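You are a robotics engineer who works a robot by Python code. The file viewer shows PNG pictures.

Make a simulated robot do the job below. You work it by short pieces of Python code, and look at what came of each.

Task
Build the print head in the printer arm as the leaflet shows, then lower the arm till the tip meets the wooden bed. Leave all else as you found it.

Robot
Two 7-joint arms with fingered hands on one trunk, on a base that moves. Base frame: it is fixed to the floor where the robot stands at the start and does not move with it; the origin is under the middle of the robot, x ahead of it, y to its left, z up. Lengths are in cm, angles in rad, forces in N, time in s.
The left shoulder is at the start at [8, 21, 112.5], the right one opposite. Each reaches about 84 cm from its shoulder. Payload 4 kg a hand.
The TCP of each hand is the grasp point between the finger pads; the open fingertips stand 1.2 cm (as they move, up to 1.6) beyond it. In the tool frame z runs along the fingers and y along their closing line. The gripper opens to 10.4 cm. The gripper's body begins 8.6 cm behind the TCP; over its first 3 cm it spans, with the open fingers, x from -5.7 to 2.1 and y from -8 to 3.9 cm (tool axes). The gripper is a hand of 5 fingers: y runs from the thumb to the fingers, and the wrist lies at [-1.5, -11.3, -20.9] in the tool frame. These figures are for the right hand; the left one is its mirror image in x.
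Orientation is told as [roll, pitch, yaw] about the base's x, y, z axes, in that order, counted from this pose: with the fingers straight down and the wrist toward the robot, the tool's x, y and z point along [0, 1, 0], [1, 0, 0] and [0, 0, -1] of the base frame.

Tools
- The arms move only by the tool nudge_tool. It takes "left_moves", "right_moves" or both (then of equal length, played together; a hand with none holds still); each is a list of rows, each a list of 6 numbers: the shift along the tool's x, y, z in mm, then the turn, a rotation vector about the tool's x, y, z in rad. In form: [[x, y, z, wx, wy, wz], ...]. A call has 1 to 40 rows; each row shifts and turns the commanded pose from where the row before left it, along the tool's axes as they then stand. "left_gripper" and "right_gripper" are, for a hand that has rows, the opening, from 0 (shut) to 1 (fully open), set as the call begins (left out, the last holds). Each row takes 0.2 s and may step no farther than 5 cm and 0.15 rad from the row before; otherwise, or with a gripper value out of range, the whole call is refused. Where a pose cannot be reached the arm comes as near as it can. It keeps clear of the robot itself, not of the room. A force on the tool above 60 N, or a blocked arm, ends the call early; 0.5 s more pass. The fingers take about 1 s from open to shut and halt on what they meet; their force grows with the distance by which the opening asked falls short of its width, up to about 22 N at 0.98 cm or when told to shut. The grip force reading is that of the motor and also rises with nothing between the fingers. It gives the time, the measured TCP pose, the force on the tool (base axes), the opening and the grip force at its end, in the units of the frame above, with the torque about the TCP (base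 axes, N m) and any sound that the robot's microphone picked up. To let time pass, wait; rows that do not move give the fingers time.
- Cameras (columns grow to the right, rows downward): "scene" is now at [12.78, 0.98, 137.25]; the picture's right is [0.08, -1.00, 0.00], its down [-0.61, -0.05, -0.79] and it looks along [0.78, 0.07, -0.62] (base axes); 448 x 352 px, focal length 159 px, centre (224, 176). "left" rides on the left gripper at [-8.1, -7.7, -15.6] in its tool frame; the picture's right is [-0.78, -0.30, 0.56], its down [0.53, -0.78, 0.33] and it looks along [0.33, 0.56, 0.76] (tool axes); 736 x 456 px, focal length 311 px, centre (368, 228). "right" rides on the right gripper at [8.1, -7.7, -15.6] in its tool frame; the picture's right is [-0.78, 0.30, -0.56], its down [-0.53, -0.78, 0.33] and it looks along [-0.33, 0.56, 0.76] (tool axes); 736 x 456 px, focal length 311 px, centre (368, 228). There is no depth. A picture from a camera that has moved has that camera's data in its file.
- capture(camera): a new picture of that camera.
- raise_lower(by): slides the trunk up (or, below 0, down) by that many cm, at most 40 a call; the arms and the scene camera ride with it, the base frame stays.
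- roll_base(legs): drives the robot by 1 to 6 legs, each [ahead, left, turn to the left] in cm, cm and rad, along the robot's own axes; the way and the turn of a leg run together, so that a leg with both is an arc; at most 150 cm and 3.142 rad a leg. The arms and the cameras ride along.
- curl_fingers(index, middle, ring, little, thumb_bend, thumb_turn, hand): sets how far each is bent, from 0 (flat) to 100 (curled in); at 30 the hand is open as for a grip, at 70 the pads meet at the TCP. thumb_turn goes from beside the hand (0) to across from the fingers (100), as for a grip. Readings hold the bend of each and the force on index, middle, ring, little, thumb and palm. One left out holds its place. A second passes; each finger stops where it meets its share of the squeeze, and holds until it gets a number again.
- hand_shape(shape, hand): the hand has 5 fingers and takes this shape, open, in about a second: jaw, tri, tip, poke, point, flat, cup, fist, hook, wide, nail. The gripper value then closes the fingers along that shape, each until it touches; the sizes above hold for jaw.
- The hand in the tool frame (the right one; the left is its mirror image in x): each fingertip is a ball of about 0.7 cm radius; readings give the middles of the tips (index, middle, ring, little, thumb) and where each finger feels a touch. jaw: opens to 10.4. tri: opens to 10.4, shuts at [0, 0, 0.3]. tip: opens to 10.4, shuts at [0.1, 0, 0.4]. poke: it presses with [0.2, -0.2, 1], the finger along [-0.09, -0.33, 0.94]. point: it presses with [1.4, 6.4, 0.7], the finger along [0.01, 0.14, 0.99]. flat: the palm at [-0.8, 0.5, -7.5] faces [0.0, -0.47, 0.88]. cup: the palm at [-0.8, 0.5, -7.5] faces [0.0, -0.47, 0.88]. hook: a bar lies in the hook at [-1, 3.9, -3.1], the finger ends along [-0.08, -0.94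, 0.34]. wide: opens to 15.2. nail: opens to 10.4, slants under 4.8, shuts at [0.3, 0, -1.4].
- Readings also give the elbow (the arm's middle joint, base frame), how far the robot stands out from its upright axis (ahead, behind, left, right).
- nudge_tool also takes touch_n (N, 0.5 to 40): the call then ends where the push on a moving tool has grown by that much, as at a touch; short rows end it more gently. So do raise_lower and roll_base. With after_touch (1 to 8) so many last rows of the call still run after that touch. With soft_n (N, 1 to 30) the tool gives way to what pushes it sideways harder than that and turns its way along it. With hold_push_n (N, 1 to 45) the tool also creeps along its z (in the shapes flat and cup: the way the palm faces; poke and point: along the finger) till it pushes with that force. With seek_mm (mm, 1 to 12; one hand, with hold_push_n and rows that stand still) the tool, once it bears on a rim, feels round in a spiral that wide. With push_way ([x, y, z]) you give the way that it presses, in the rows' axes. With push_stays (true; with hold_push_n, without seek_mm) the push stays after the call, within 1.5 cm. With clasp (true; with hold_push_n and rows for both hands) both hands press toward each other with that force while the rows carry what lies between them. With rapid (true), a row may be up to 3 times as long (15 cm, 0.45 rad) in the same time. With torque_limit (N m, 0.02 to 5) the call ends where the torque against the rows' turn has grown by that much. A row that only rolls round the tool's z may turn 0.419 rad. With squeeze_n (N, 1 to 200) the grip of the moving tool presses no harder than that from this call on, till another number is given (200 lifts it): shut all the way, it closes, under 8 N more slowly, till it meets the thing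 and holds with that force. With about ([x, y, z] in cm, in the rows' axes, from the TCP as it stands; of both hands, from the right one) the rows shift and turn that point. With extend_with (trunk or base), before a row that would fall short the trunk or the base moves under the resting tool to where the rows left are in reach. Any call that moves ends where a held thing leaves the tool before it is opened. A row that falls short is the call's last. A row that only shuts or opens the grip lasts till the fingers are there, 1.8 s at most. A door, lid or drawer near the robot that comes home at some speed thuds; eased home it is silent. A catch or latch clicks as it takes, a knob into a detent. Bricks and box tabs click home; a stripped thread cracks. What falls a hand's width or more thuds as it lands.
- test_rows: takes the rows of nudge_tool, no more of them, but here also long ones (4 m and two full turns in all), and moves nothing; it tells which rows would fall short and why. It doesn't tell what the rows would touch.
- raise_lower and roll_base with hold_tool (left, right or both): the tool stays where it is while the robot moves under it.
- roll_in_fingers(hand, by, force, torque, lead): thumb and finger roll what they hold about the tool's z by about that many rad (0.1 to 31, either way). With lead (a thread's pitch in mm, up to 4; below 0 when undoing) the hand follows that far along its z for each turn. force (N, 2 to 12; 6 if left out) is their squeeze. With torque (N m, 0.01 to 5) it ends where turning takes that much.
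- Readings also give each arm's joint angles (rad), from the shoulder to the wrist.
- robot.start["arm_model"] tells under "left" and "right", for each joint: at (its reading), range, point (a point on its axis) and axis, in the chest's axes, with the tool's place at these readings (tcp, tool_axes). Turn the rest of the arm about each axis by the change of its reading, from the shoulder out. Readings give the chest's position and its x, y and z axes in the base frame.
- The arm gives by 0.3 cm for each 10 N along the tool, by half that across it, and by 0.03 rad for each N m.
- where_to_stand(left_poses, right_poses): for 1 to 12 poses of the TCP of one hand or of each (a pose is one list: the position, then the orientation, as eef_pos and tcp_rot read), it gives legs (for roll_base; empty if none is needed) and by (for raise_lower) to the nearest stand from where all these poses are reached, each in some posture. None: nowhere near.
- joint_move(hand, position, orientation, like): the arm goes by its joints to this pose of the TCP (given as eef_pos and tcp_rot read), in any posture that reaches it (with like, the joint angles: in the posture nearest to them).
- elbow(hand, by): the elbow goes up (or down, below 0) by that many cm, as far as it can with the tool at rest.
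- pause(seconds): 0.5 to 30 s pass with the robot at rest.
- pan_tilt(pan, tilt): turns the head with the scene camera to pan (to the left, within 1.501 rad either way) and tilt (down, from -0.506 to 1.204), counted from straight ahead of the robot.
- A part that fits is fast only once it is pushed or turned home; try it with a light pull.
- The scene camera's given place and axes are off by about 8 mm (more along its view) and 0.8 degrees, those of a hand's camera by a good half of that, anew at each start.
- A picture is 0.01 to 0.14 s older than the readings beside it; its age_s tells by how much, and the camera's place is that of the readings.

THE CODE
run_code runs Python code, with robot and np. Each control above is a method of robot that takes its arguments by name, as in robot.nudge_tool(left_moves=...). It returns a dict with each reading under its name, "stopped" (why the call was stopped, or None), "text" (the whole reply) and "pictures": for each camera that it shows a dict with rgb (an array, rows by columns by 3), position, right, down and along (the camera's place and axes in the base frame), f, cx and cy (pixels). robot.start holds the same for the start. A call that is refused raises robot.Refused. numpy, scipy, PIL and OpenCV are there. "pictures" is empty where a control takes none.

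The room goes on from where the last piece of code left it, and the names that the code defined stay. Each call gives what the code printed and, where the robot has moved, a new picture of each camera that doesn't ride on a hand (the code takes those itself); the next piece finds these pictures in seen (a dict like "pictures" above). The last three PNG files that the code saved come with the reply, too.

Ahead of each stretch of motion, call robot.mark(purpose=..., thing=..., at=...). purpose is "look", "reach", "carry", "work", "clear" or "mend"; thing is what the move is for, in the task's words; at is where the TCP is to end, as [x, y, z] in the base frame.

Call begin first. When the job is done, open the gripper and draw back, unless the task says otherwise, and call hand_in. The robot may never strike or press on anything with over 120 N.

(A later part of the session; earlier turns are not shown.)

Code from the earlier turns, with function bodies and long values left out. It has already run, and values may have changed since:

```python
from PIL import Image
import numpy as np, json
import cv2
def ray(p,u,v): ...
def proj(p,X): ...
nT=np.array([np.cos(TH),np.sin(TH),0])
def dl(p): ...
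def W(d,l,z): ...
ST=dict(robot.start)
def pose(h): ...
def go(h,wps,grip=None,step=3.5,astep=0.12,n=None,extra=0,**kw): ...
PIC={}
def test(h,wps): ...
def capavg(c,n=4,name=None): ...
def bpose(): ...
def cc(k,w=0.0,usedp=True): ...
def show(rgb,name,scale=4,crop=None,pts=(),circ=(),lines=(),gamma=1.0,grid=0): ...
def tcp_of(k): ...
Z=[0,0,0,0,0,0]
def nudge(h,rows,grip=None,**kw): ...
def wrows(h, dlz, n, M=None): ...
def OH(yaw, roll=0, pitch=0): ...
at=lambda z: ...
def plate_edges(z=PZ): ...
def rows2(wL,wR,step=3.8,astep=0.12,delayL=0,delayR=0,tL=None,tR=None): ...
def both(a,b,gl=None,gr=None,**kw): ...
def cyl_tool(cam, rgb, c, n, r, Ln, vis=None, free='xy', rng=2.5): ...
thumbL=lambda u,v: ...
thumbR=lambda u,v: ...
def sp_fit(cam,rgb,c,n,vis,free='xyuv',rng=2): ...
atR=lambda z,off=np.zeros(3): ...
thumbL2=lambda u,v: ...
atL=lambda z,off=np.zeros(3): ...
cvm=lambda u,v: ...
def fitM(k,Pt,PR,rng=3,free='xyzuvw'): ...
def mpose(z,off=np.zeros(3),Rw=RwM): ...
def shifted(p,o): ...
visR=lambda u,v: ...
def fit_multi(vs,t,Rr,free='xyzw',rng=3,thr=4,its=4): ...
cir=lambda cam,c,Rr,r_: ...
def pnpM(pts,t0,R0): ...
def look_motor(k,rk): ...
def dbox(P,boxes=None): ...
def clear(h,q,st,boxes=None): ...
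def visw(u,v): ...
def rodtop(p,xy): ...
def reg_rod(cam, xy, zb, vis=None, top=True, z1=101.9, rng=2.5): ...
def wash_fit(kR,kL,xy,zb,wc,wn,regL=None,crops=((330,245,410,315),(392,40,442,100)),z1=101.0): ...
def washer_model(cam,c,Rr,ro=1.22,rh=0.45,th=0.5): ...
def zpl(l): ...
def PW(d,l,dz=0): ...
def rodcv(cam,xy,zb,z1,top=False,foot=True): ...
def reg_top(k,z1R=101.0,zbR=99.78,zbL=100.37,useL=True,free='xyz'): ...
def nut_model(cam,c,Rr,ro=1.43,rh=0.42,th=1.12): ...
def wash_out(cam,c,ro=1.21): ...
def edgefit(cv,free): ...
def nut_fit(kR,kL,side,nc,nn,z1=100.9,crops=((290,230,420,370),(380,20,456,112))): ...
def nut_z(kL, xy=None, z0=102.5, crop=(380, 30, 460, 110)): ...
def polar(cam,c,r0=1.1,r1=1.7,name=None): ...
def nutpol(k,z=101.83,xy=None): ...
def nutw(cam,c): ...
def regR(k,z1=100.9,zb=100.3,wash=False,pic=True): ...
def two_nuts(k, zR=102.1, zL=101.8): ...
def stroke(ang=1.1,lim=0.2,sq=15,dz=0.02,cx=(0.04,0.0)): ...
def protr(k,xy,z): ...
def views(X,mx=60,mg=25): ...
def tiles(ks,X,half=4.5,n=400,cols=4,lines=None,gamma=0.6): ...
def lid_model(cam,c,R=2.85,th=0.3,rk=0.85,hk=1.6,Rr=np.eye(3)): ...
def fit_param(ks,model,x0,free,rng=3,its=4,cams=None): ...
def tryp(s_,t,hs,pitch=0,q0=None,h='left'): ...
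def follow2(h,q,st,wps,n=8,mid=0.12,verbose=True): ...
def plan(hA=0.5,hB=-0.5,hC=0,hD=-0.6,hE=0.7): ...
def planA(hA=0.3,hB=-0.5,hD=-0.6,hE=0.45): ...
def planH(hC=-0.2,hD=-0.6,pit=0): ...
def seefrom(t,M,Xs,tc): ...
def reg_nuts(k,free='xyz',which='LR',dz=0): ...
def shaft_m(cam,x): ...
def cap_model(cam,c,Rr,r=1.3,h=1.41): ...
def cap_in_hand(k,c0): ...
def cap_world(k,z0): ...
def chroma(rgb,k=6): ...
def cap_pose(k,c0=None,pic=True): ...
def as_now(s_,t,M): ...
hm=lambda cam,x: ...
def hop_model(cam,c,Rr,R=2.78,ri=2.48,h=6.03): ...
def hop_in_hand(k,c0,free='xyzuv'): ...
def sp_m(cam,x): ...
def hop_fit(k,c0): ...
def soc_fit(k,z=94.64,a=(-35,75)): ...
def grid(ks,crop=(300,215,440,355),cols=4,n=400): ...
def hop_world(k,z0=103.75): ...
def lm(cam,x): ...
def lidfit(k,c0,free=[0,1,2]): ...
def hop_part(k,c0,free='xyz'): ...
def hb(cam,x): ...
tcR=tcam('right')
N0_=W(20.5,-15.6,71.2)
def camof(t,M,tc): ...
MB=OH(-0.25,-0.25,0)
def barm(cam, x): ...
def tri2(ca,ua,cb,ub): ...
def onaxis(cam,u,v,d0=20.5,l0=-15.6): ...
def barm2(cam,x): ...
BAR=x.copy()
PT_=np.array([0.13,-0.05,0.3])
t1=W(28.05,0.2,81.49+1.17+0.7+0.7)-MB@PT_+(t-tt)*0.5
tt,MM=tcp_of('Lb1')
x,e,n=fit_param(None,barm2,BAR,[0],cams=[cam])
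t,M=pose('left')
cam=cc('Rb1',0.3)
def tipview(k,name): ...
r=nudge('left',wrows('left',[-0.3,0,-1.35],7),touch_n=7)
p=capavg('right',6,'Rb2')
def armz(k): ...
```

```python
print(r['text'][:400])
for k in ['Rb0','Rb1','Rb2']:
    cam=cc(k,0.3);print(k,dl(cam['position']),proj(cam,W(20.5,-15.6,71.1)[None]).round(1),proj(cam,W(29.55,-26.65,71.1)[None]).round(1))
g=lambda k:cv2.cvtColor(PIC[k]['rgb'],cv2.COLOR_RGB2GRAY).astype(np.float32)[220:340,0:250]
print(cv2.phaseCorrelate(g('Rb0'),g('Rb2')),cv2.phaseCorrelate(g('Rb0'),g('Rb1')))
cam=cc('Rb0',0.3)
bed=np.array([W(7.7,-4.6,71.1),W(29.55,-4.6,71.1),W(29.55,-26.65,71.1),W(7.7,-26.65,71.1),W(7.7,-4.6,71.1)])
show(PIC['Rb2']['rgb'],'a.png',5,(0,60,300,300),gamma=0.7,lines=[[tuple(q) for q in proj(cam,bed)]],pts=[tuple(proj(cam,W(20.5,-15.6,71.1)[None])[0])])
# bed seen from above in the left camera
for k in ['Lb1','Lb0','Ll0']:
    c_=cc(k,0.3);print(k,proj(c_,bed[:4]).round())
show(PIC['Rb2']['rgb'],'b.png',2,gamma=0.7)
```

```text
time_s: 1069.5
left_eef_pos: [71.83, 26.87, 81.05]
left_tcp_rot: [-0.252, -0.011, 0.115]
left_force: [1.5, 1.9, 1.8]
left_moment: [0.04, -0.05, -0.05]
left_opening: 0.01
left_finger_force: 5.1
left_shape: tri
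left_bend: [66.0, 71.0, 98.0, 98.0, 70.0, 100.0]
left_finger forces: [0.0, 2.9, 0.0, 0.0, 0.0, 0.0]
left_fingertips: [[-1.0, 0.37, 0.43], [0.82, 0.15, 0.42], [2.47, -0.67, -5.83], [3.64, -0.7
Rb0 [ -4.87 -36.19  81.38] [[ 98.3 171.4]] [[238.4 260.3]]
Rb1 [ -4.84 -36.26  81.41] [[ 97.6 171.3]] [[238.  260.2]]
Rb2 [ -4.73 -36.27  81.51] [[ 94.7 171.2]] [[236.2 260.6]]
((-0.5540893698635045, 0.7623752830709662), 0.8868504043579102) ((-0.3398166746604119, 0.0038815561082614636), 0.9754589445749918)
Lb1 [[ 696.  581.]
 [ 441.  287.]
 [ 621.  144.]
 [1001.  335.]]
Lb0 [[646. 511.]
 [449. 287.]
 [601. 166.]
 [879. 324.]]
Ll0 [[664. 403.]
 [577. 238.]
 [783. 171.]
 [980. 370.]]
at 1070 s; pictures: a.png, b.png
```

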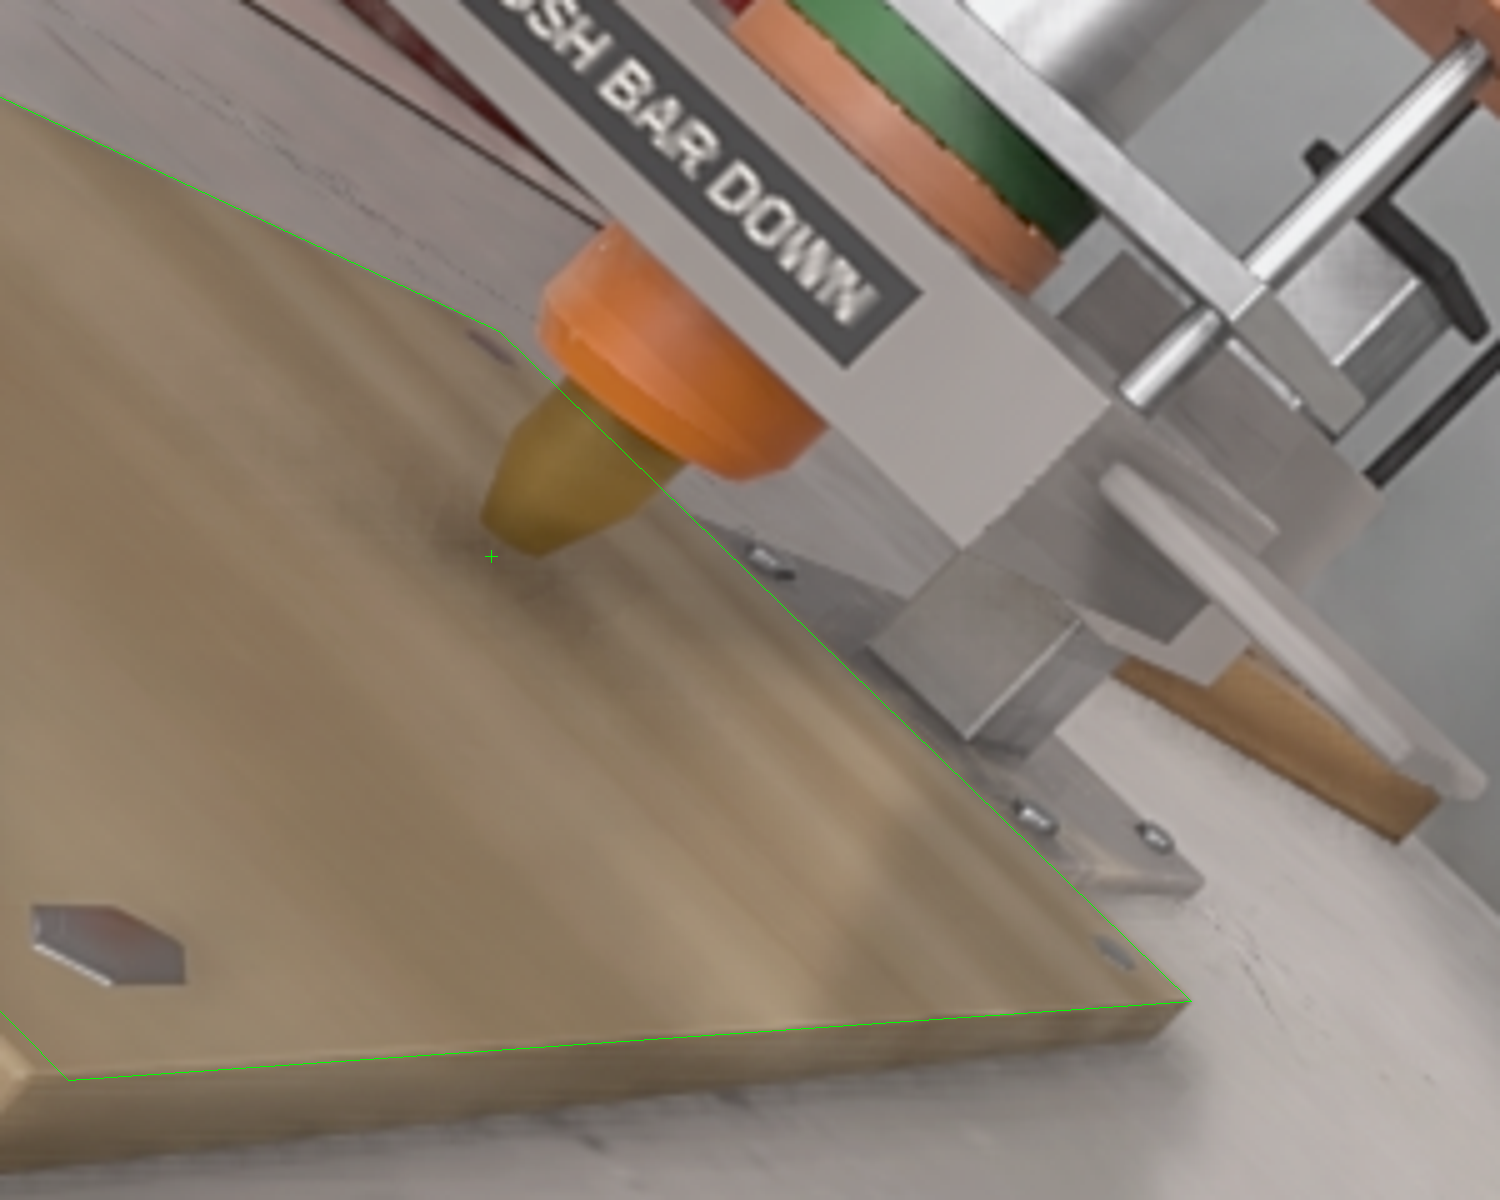

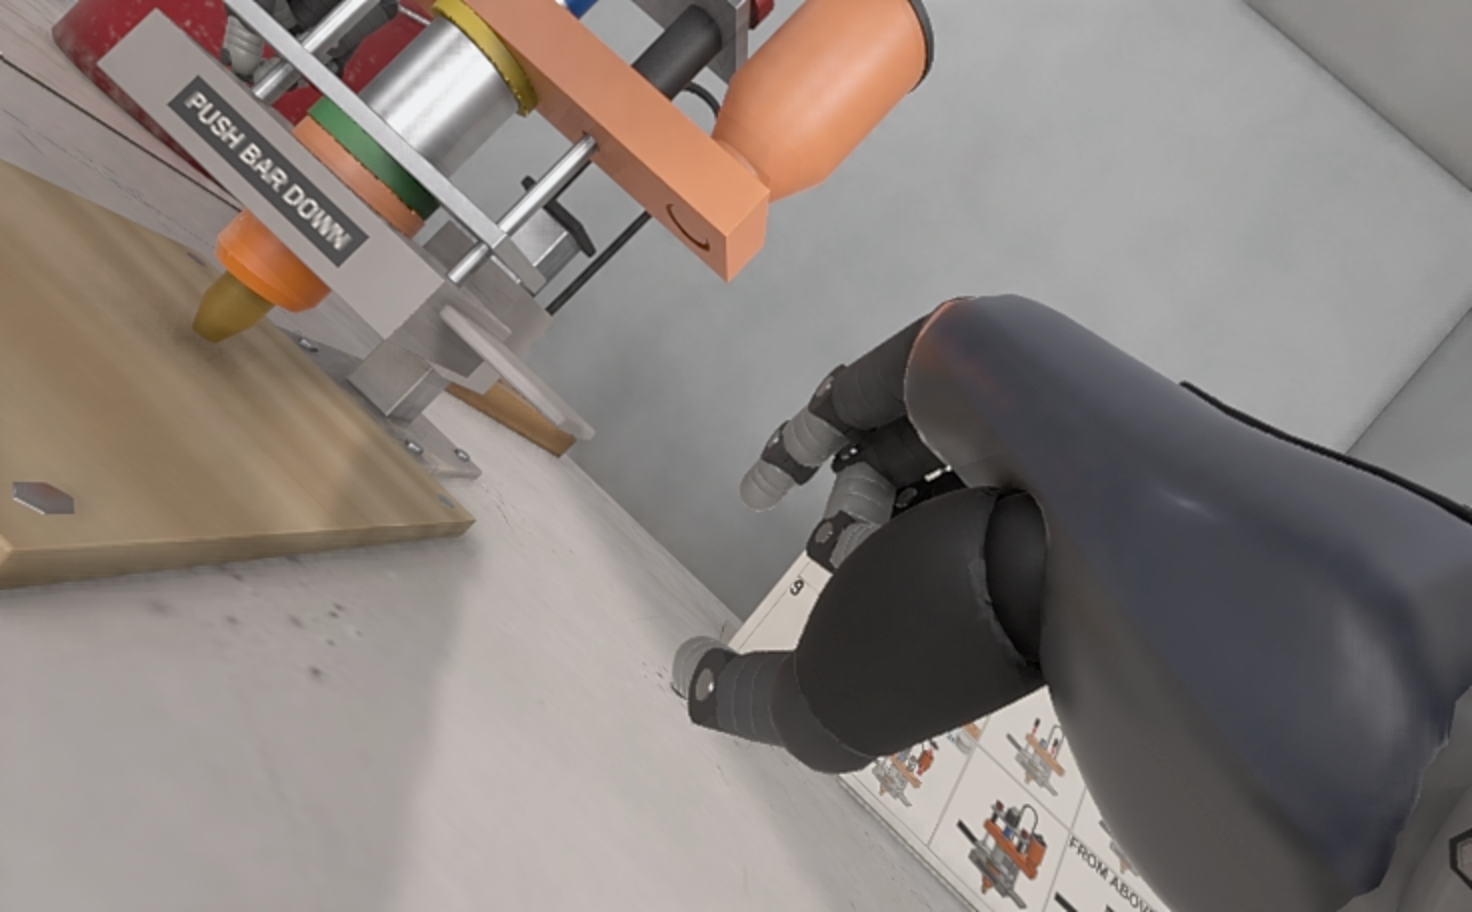

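```python
r=nudge('left',wrows('left',[-0.1,0,-0.7],3)+wrows('left',[0,0,-0.7],9),touch_n=30)
print(r['left_finger forces'],r['left_fingertips'])
p=capavg('right',6,'Rb3')
def tipview2(ks,name):
    cam=cc('Rb0',0.3);u=proj(cam,W(20.5,-15.6,71.1)[None])[0];x0,y0=int(u[0]-25),int(u[1]-55)
    pts=[tuple(proj(cam,W(20.5,-15.6,71.1+h)[None])[0])+('lime' if h==0 else 'cyan',) for h in (0,0.5)]
    im=Image.new('RGB',(810*len(ks),720))
    for i,k in enumerate(ks): im.paste(show(PIC[k]['rgb'],None,9,(x0,y0,x0+90,y0+80),gamma=0.7,pts=pts),(810*i,0))
    im.save(name)
tipview2(['Rb2','Rb3'],'a.png');print(armz('Rb3'))
```

```text
left stop:  | dlz [28.43 -0.12 80.76] rot [-0.25, -0.014, -0.243] F [2.5, 1.2, 22.4] M [0.16, 0.1, -0.02] open 0.01 grip 4.9 t 1074.8
   left_touch : [None, [1.26, -0.01, 0.93], None, None, [0.49, -1.15, 1.13]]
[0.0, 13.0, 0.0, 0.0, 10.0, 0.1] [[-1.01, 0.34, 0.41], [0.89, 0.17, 0.19], [2.48, -0.73, -5.86], [3.67, -0.8, -6.45], [-0.13, -0.85, 0.35]]
[[0.87, 2.78], [0.92, 2.86]]
at 1075 s; pictures: scene, a.png
```

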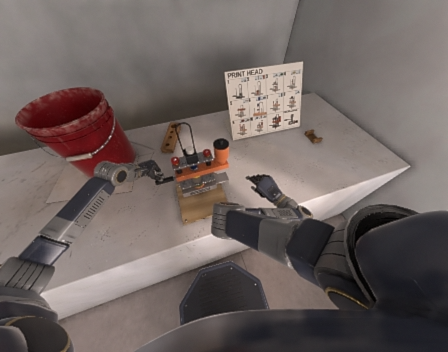

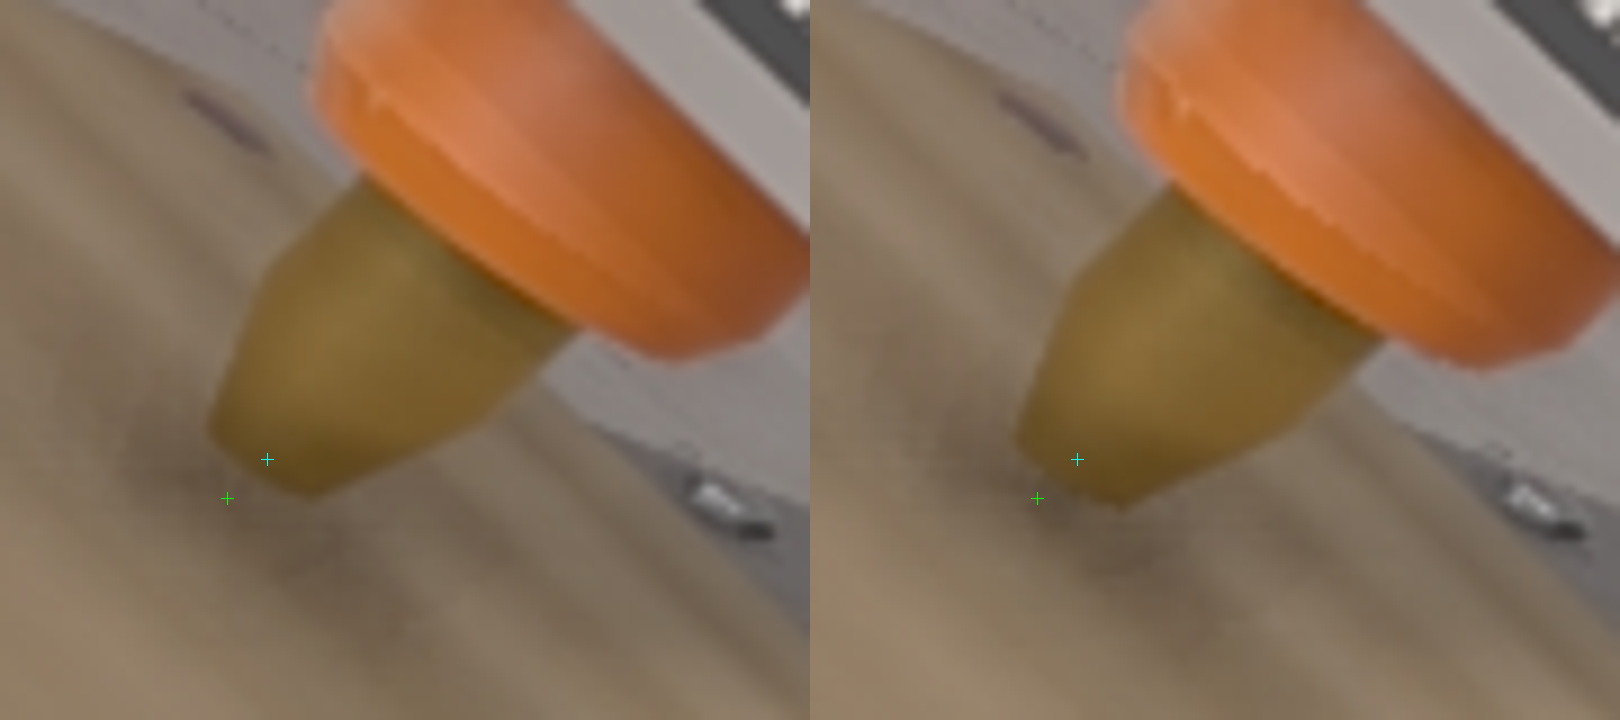

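```python
r=nudge('left',wrows('left',[0,0,-0.5],9)+[Z,Z],touch_n=9)
print(r['left_finger forces'],r['left_fingertips'])
p=capavg('right',6,'Rb4')
tipview2(['Rb3','Rb4'],'a.png');print(armz('Rb4'))
```

```text
left stop:  | dlz [28.49 -0.07 80.34] rot [-0.252, -0.014, -0.244] F [2.2, 1.2, 24.5] M [0.12, 0.13, -0.06] open 0.01 grip 5.4 t 1077.1
   left_mean force : [2.2, 1.68, 24.8]
   left_touch : [None, [1.32, 0.03, 0.94], None, None, [0.44, -1.02, 1.18]]
[0.0, 14.1, 0.0, 0.0, 11.5, 0.0] [[-1.01, 0.34, 0.41], [0.89, 0.17, 0.19], [2.48, -0.73, -5.86], [3.67, -0.8, -6.45], [-0.13, -0.85, 0.35]]
[[0.9, 3.12], [0.9, 3.22]]
at 1077 s; pictures: scene, a.png
```

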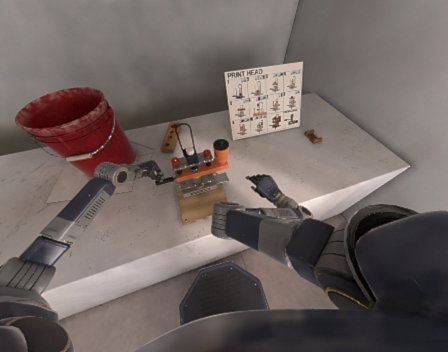

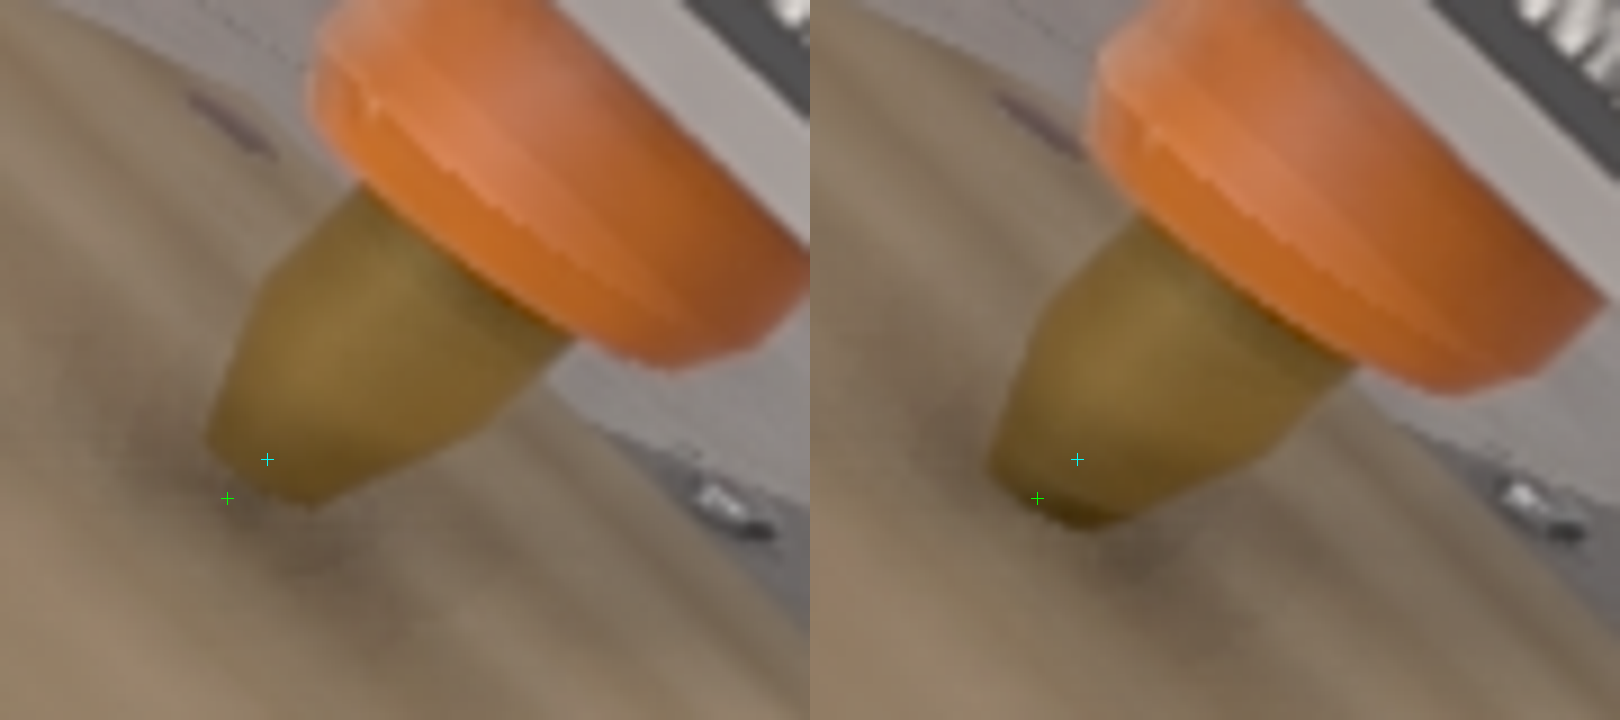

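```python
r=nudge('left',wrows('left',[0,0,-0.22],4)+[Z,Z,Z],touch_n=9)
print(r['left_finger forces'],r['left_fingertips'])
p=capavg('right',6,'Rb5')
tipview2(['Rb4','Rb5'],'a.png');print(armz('Rb5'))
G_=lambda k,b:cv2.cvtColor(PIC[k]['rgb'],cv2.COLOR_RGB2GRAY).astype(np.float32)[b[1]:b[3],b[0]:b[2]]
def sh_(k1,k2,b):
    Wm=np.eye(2,3,dtype=np.float32);cv2.findTransformECC(G_(k1,b),G_(k2,b),Wm,cv2.MOTION_TRANSLATION);return Wm[:,2].round(2)
for nm,b in (('label',(90,50,180,130)),('tip',(88,148,125,180)),('bed',(0,230,250,310))): print(nm,sh_('Rb3','Rb4',b),sh_('Rb4','Rb5',b))
```

```text
left stop:  | dlz [28.48 -0.07 80.33] rot [-0.25, -0.017, -0.245] F [2.3, 3.0, 29.2] M [0.15, 0.13, -0.07] open 0.01 grip 5.1 t 1078.7
   left_mean force : [2.88, 2.86, 27.84]
   left_touch : [None, [1.28, 0.08, 0.95], None, None, [0.52, -1.1, 1.16]]
[0.0, 15.8, 0.1, 0.1, 13.8, 0.0] [[-1.01, 0.34, 0.41], [0.89, 0.17, 0.19], [2.48, -0.73, -5.86], [3.67, -0.8, -6.45], [-0.13, -0.85, 0.35]]
[[0.9, 3.12], [0.9, 3.22]]
Traceback (most recent call last):
  File "code348", line 8, in <module>
    for nm,b in (('label',(90,50,180,130)),('tip',(88,148,125,180)),('bed',(0,230,250,310))): print(nm,sh_('Rb3','Rb4',b),sh_('Rb4','Rb5',b))
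                                                                                                       ~~~^^^^^^^^^^^^^^^
  File "code348", line 7, in sh_
    Wm=np.eye(2,3,dtype=np.float32);cv2.findTransformECC(G_(k1,b),G_(k2,b),Wm,cv2.MOTION_TRANSLATION);return Wm[:,2].round(2)
                                    ~~~~~~~~~~~~~~~~~~~~^^^^^^^^^^^^^^^^^^^^^^^^^^^^^^^^^^^^^^^^^^^^^
cv2.error: OpenCV(4.12.0) /io/opencv/modules/video/src/ecc.cpp:589: error: (-7:Iterations do not converge) The algorithm stopped before its convergence. The correlation is going to be minimized. Images may be uncorrelated or non-overlapped in function 'findTransformECC'
at 1079 s; pictures: scene, a.png
```

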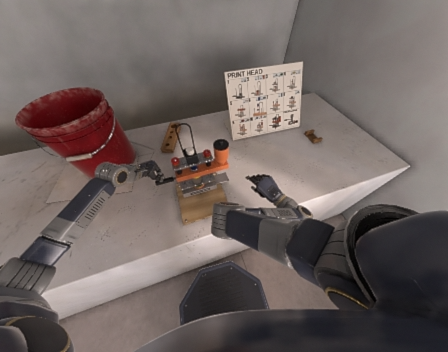

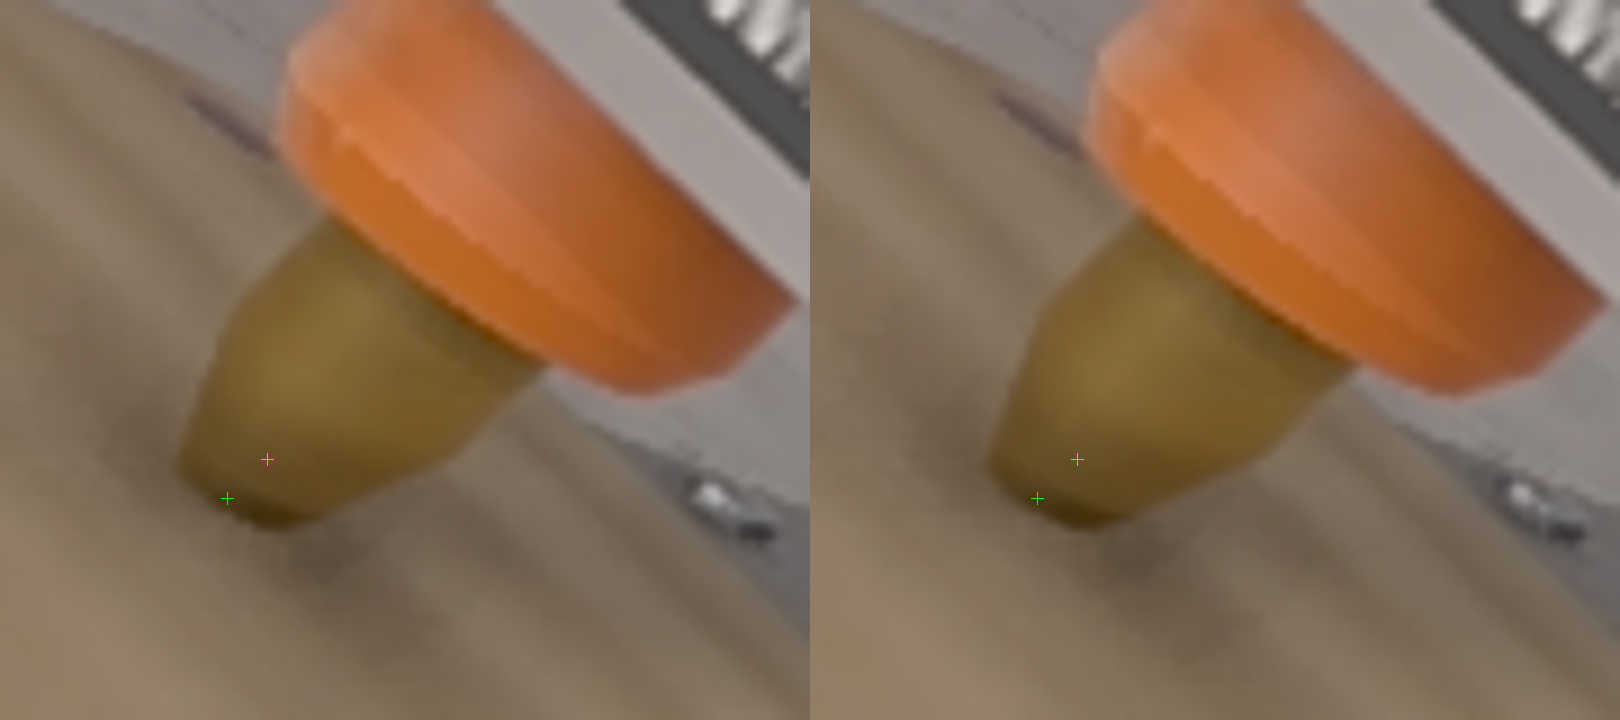

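```python
tE=W(8,18,98)
robot.mark(purpose='clear',thing='bar of the printer arm',at=[float(x) for x in tE])
r=nudge('left',wrows('left',[0,0.2,1.4],2)+wrows('left',[0,0.8,2.6],2))
wps=[(W(24,7,90),OH(-0.15,-0.18)),(tE,OH(0.15,0,0))]
q_,o=follow2('left',np.array(ST['left_joint angles']),(*bpose(),ST['chest position'][2]),wps,mid=0.05)
r=go('left',wps,grip=1.0,step=3.5,squeeze_n=200)
p=capavg('right',6,'Rb6')
tipview2(['Rb5','Rb6'],'a.png');print(armz('Rb6'))
show(p['rgb'],'b.png',2,gamma=0.7)
pl_=capavg('left',4,'Lb6');show(pl_['rgb'],'c.png',2,gamma=0.7)
```

```text
left stop:  | dlz [28.26  0.99 82.86] rot [-0.251, 0.0, -0.245] F [0.8, 0.6, 0.2] M [-0.01, 0.04, 0.01] open 0.01 grip 10.0 t 1080.0
[24.  7. 90.] err 0.0 mg 0.82 clr 5.0 [ 1.05  1.07 -1.36  1.72  0.93 -1.18  0.56] [ -9.  32. 102.]
[ 8. 18. 98.] err 0.0 mg 0.24 clr 11.9 [ 1.6   1.28 -1.3   2.32  1.05 -1.53  0.82] [-22.  38. 107.]
left stop:  | dlz [ 7.88 17.93 97.79] rot [0.001, -0.001, 0.143] F [0.8, 0.7, -0.1] M [-0.04, -0.01, 0.05] open 9.68 grip 0.0 t 1082.5
[[0.96, 3.1], [0.91, 3.2]]
at 1084 s; pictures: scene, a.png, b.png, c.png
```

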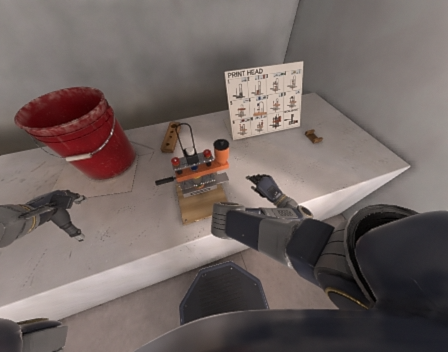

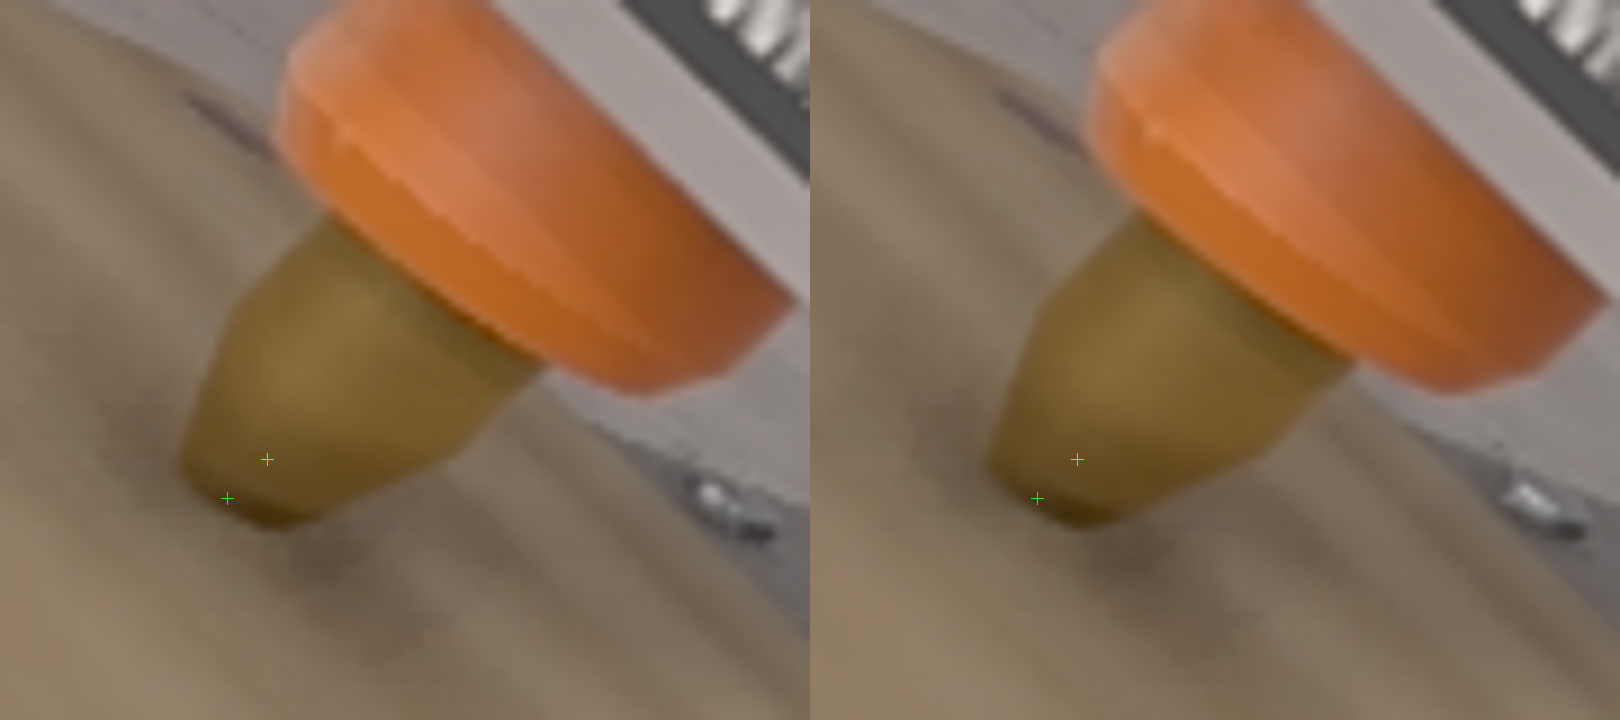

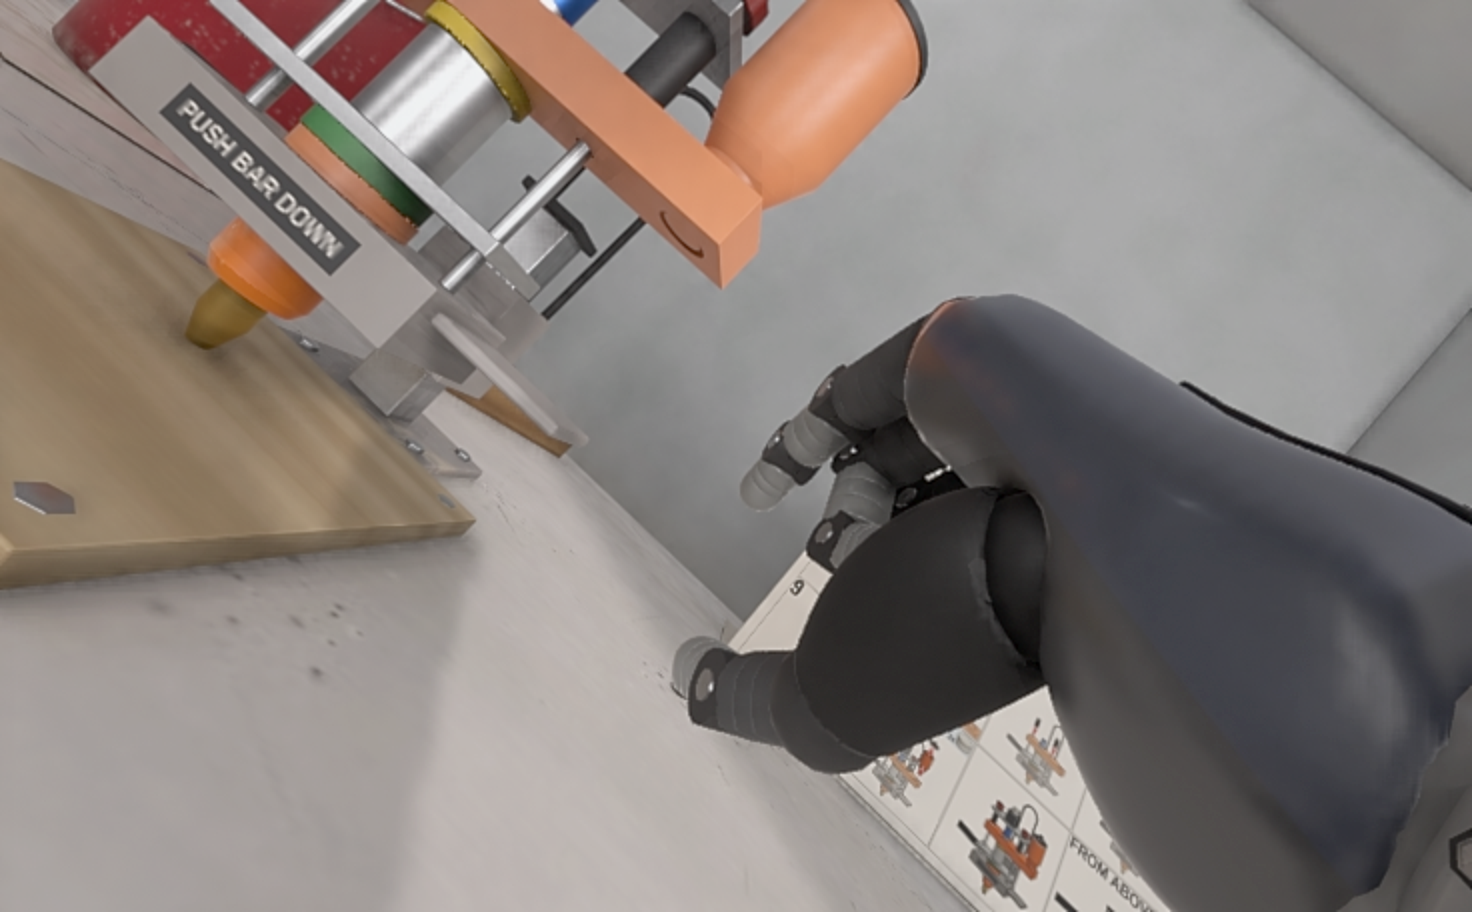

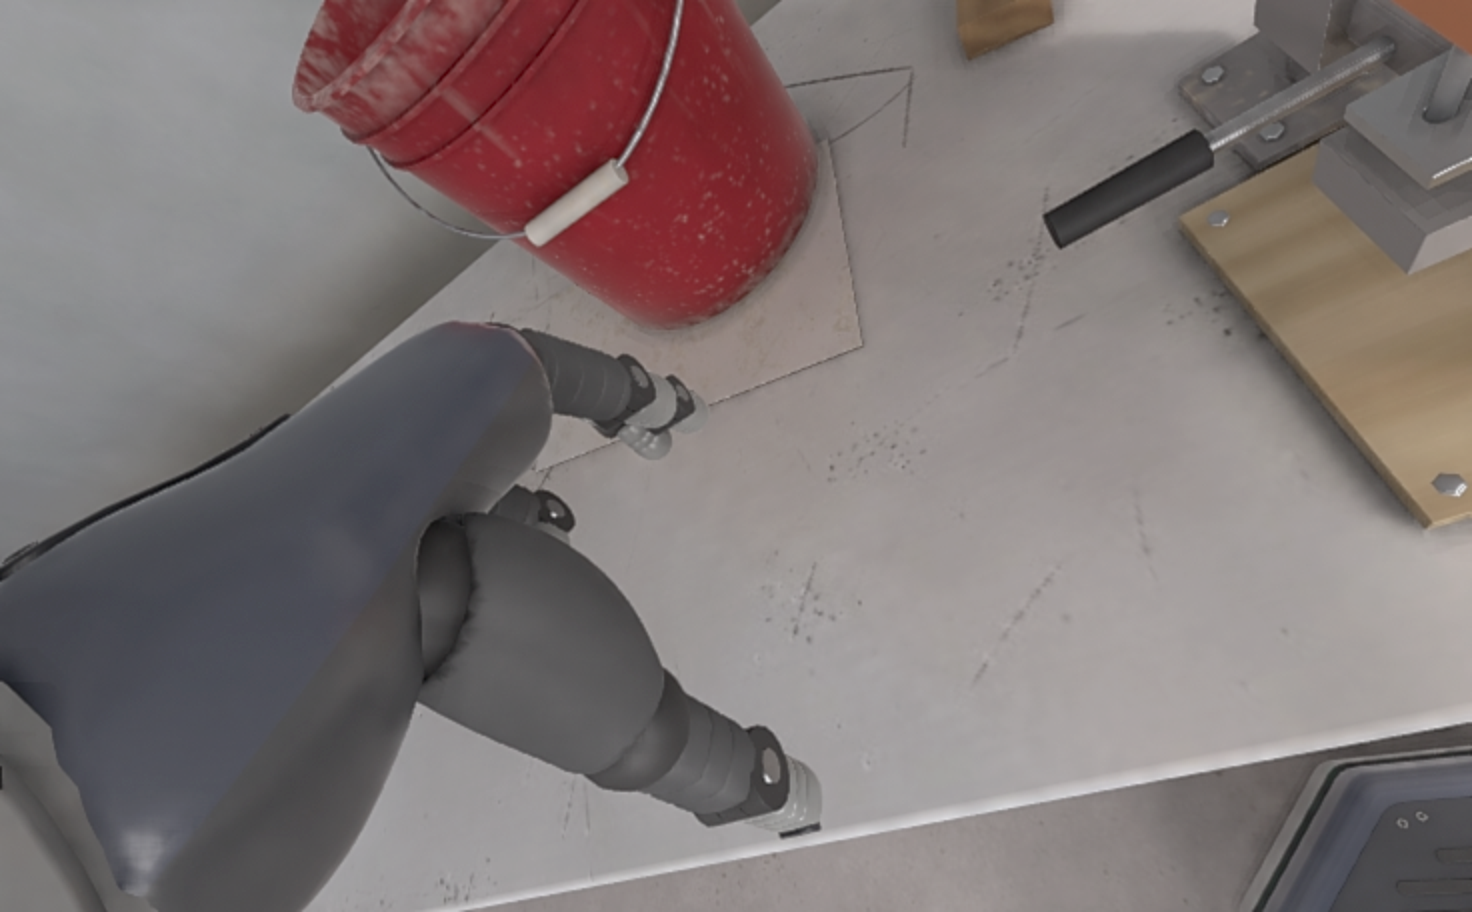

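```python
qR=np.array(ST['right_joint angles']);st=(*bpose(),ST['chest position'][2])
best=None
for tt_,o_ in (((6,-50,96),(0.5,-0.2,-0.85)),((6,-52,98),(0.55,-0.25,-0.9)),((5,-55,97),(0.45,-0.2,-0.8)),((8,-52,100),(0.6,-0.27,-0.85))):
    t_,M_=W(*tt_),OH(*o_);q,o=follow2('right',qR,st,[(t_,M_)],mid=0.12,verbose=False)
    print(tt_,np.round(o[0],2),proj(camof(t_,M_,tcR),np.array([N0_,W(20.5,-15.6,101.5),W(20.5,-27,101.5)])).round().tolist())
    rr=test('right',[(t_,M_)])
```

```text
(6, -50, 96) [ 0.02  0.19 19.4 ] [[-27.0, 202.0], [165.0, -13.0], [246.0, 63.0]]
every row is in reach
right fingertips at the last pose, as now bent (base frame): [[69.7, -26.3, 97.8], [65.6, -30.7, 98.8], [66.0, -32.5, 99.4], [66.2, -33.7, 99.8], [67.1, -29.2, 93.6]]
(6, -52, 98) [ 0.01  0.19 19.6 ] [[-73.0, 208.0], [139.0, -1.0], [217.0, 74.0]]
every row is in reach
right fingertips at the last pose, as now bent (base frame): [[70.2, -28.2, 99.9], [66.1, -32.7, 100.6], [66.5, -34.5, 101.1], [66.8, -35.6, 101.6], [68.0, -31.1, 95.5]]
(5, -55, 97) [ 0.01  0.19 19.9 ] [[-66.0, 157.0], [119.0, -65.0], [204.0, 19.0]]
every row is in reach
right fingertips at the last pose, as now bent (base frame): [[70.6, -31.4, 98.7], [66.3, -35.5, 100.0], [66.7, -37.3, 100.6], [66.9, -38.4, 101.1], [67.8, -34.3, 94.7]]
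(8, -52, 100) [ 0.01  0.19 19.4 ] [[-75.0, 205.0], [135.0, -2.0], [210.0, 75.0]]
every row is in reach
right fingertips at the last pose, as now bent (base frame): [[72.1, -27.4, 101.8], [68.2, -31.9, 102.8], [68.6, -33.7, 103.4], [68.9, -34.8, 103.9], [69.9, -30.5, 97.6]]
at 1087 s; pictures: scene
```

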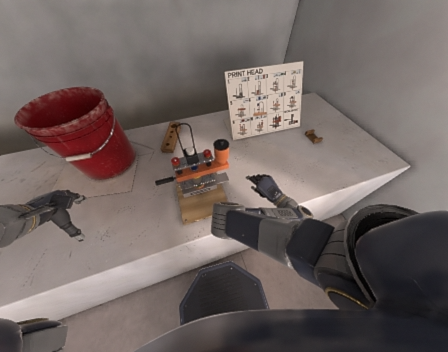

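```python
t_,M_=W(7,-49,97),OH(0.75,-0.27,-0.93)
print(proj(camof(t_,M_,tcR),np.array([N0_,W(20.5,-15.6,101.5),W(20.5,-27,101.5)])).round().tolist())
rr=test('right',[(t_,M_)])
if 'every row' in rr['text']:
    robot.mark(purpose='clear',thing='print head',at=[float(x) for x in t_])
    r=go('right',[(t_,M_)],grip=1.0,step=3.0,squeeze_n=200)
p=capavg('right',6,'Rb7');ps=capavg('scene',8,'Sb7')
a=show(p['rgb'],None,3,(0,0,360,330),gamma=0.7).rotate(42,Image.BICUBIC,expand=True);a.save('a.png')
a=show(ps['rgb'],None,8,(140,115,250,225),gamma=0.8);b_=show(PIC['RB']['rgb'],None,5,(15,250,300,400),gamma=0.6)
im=Image.new('RGB',(a.width+b_.width,a.height));im.paste(a,(0,0));im.paste(b_,(a.width,0));im.resize((im.width*3//4,im.height*3//4)).save('b.png')
```

```text
[[16.0, 247.0], [206.0, 64.0], [268.0, 120.0]]
every row is in reach
right fingertips at the last pose, as now bent (base frame): [[69.8, -24.9, 99.0], [66.5, -30.0, 99.5], [67.2, -31.8, 100.0], [67.7, -32.8, 100.4], [68.2, -28.0, 94.5]]
right stop:  | dlz [  6.82 -49.13  96.81] rot [-0.273, -0.933, 0.747] F [0.8, 0.2, -0.5] M [-0.01, 0.0, 0.03] open 9.84 grip 0.0 t 1090.7
at 1092 s; pictures: scene, a.png, b.png
```

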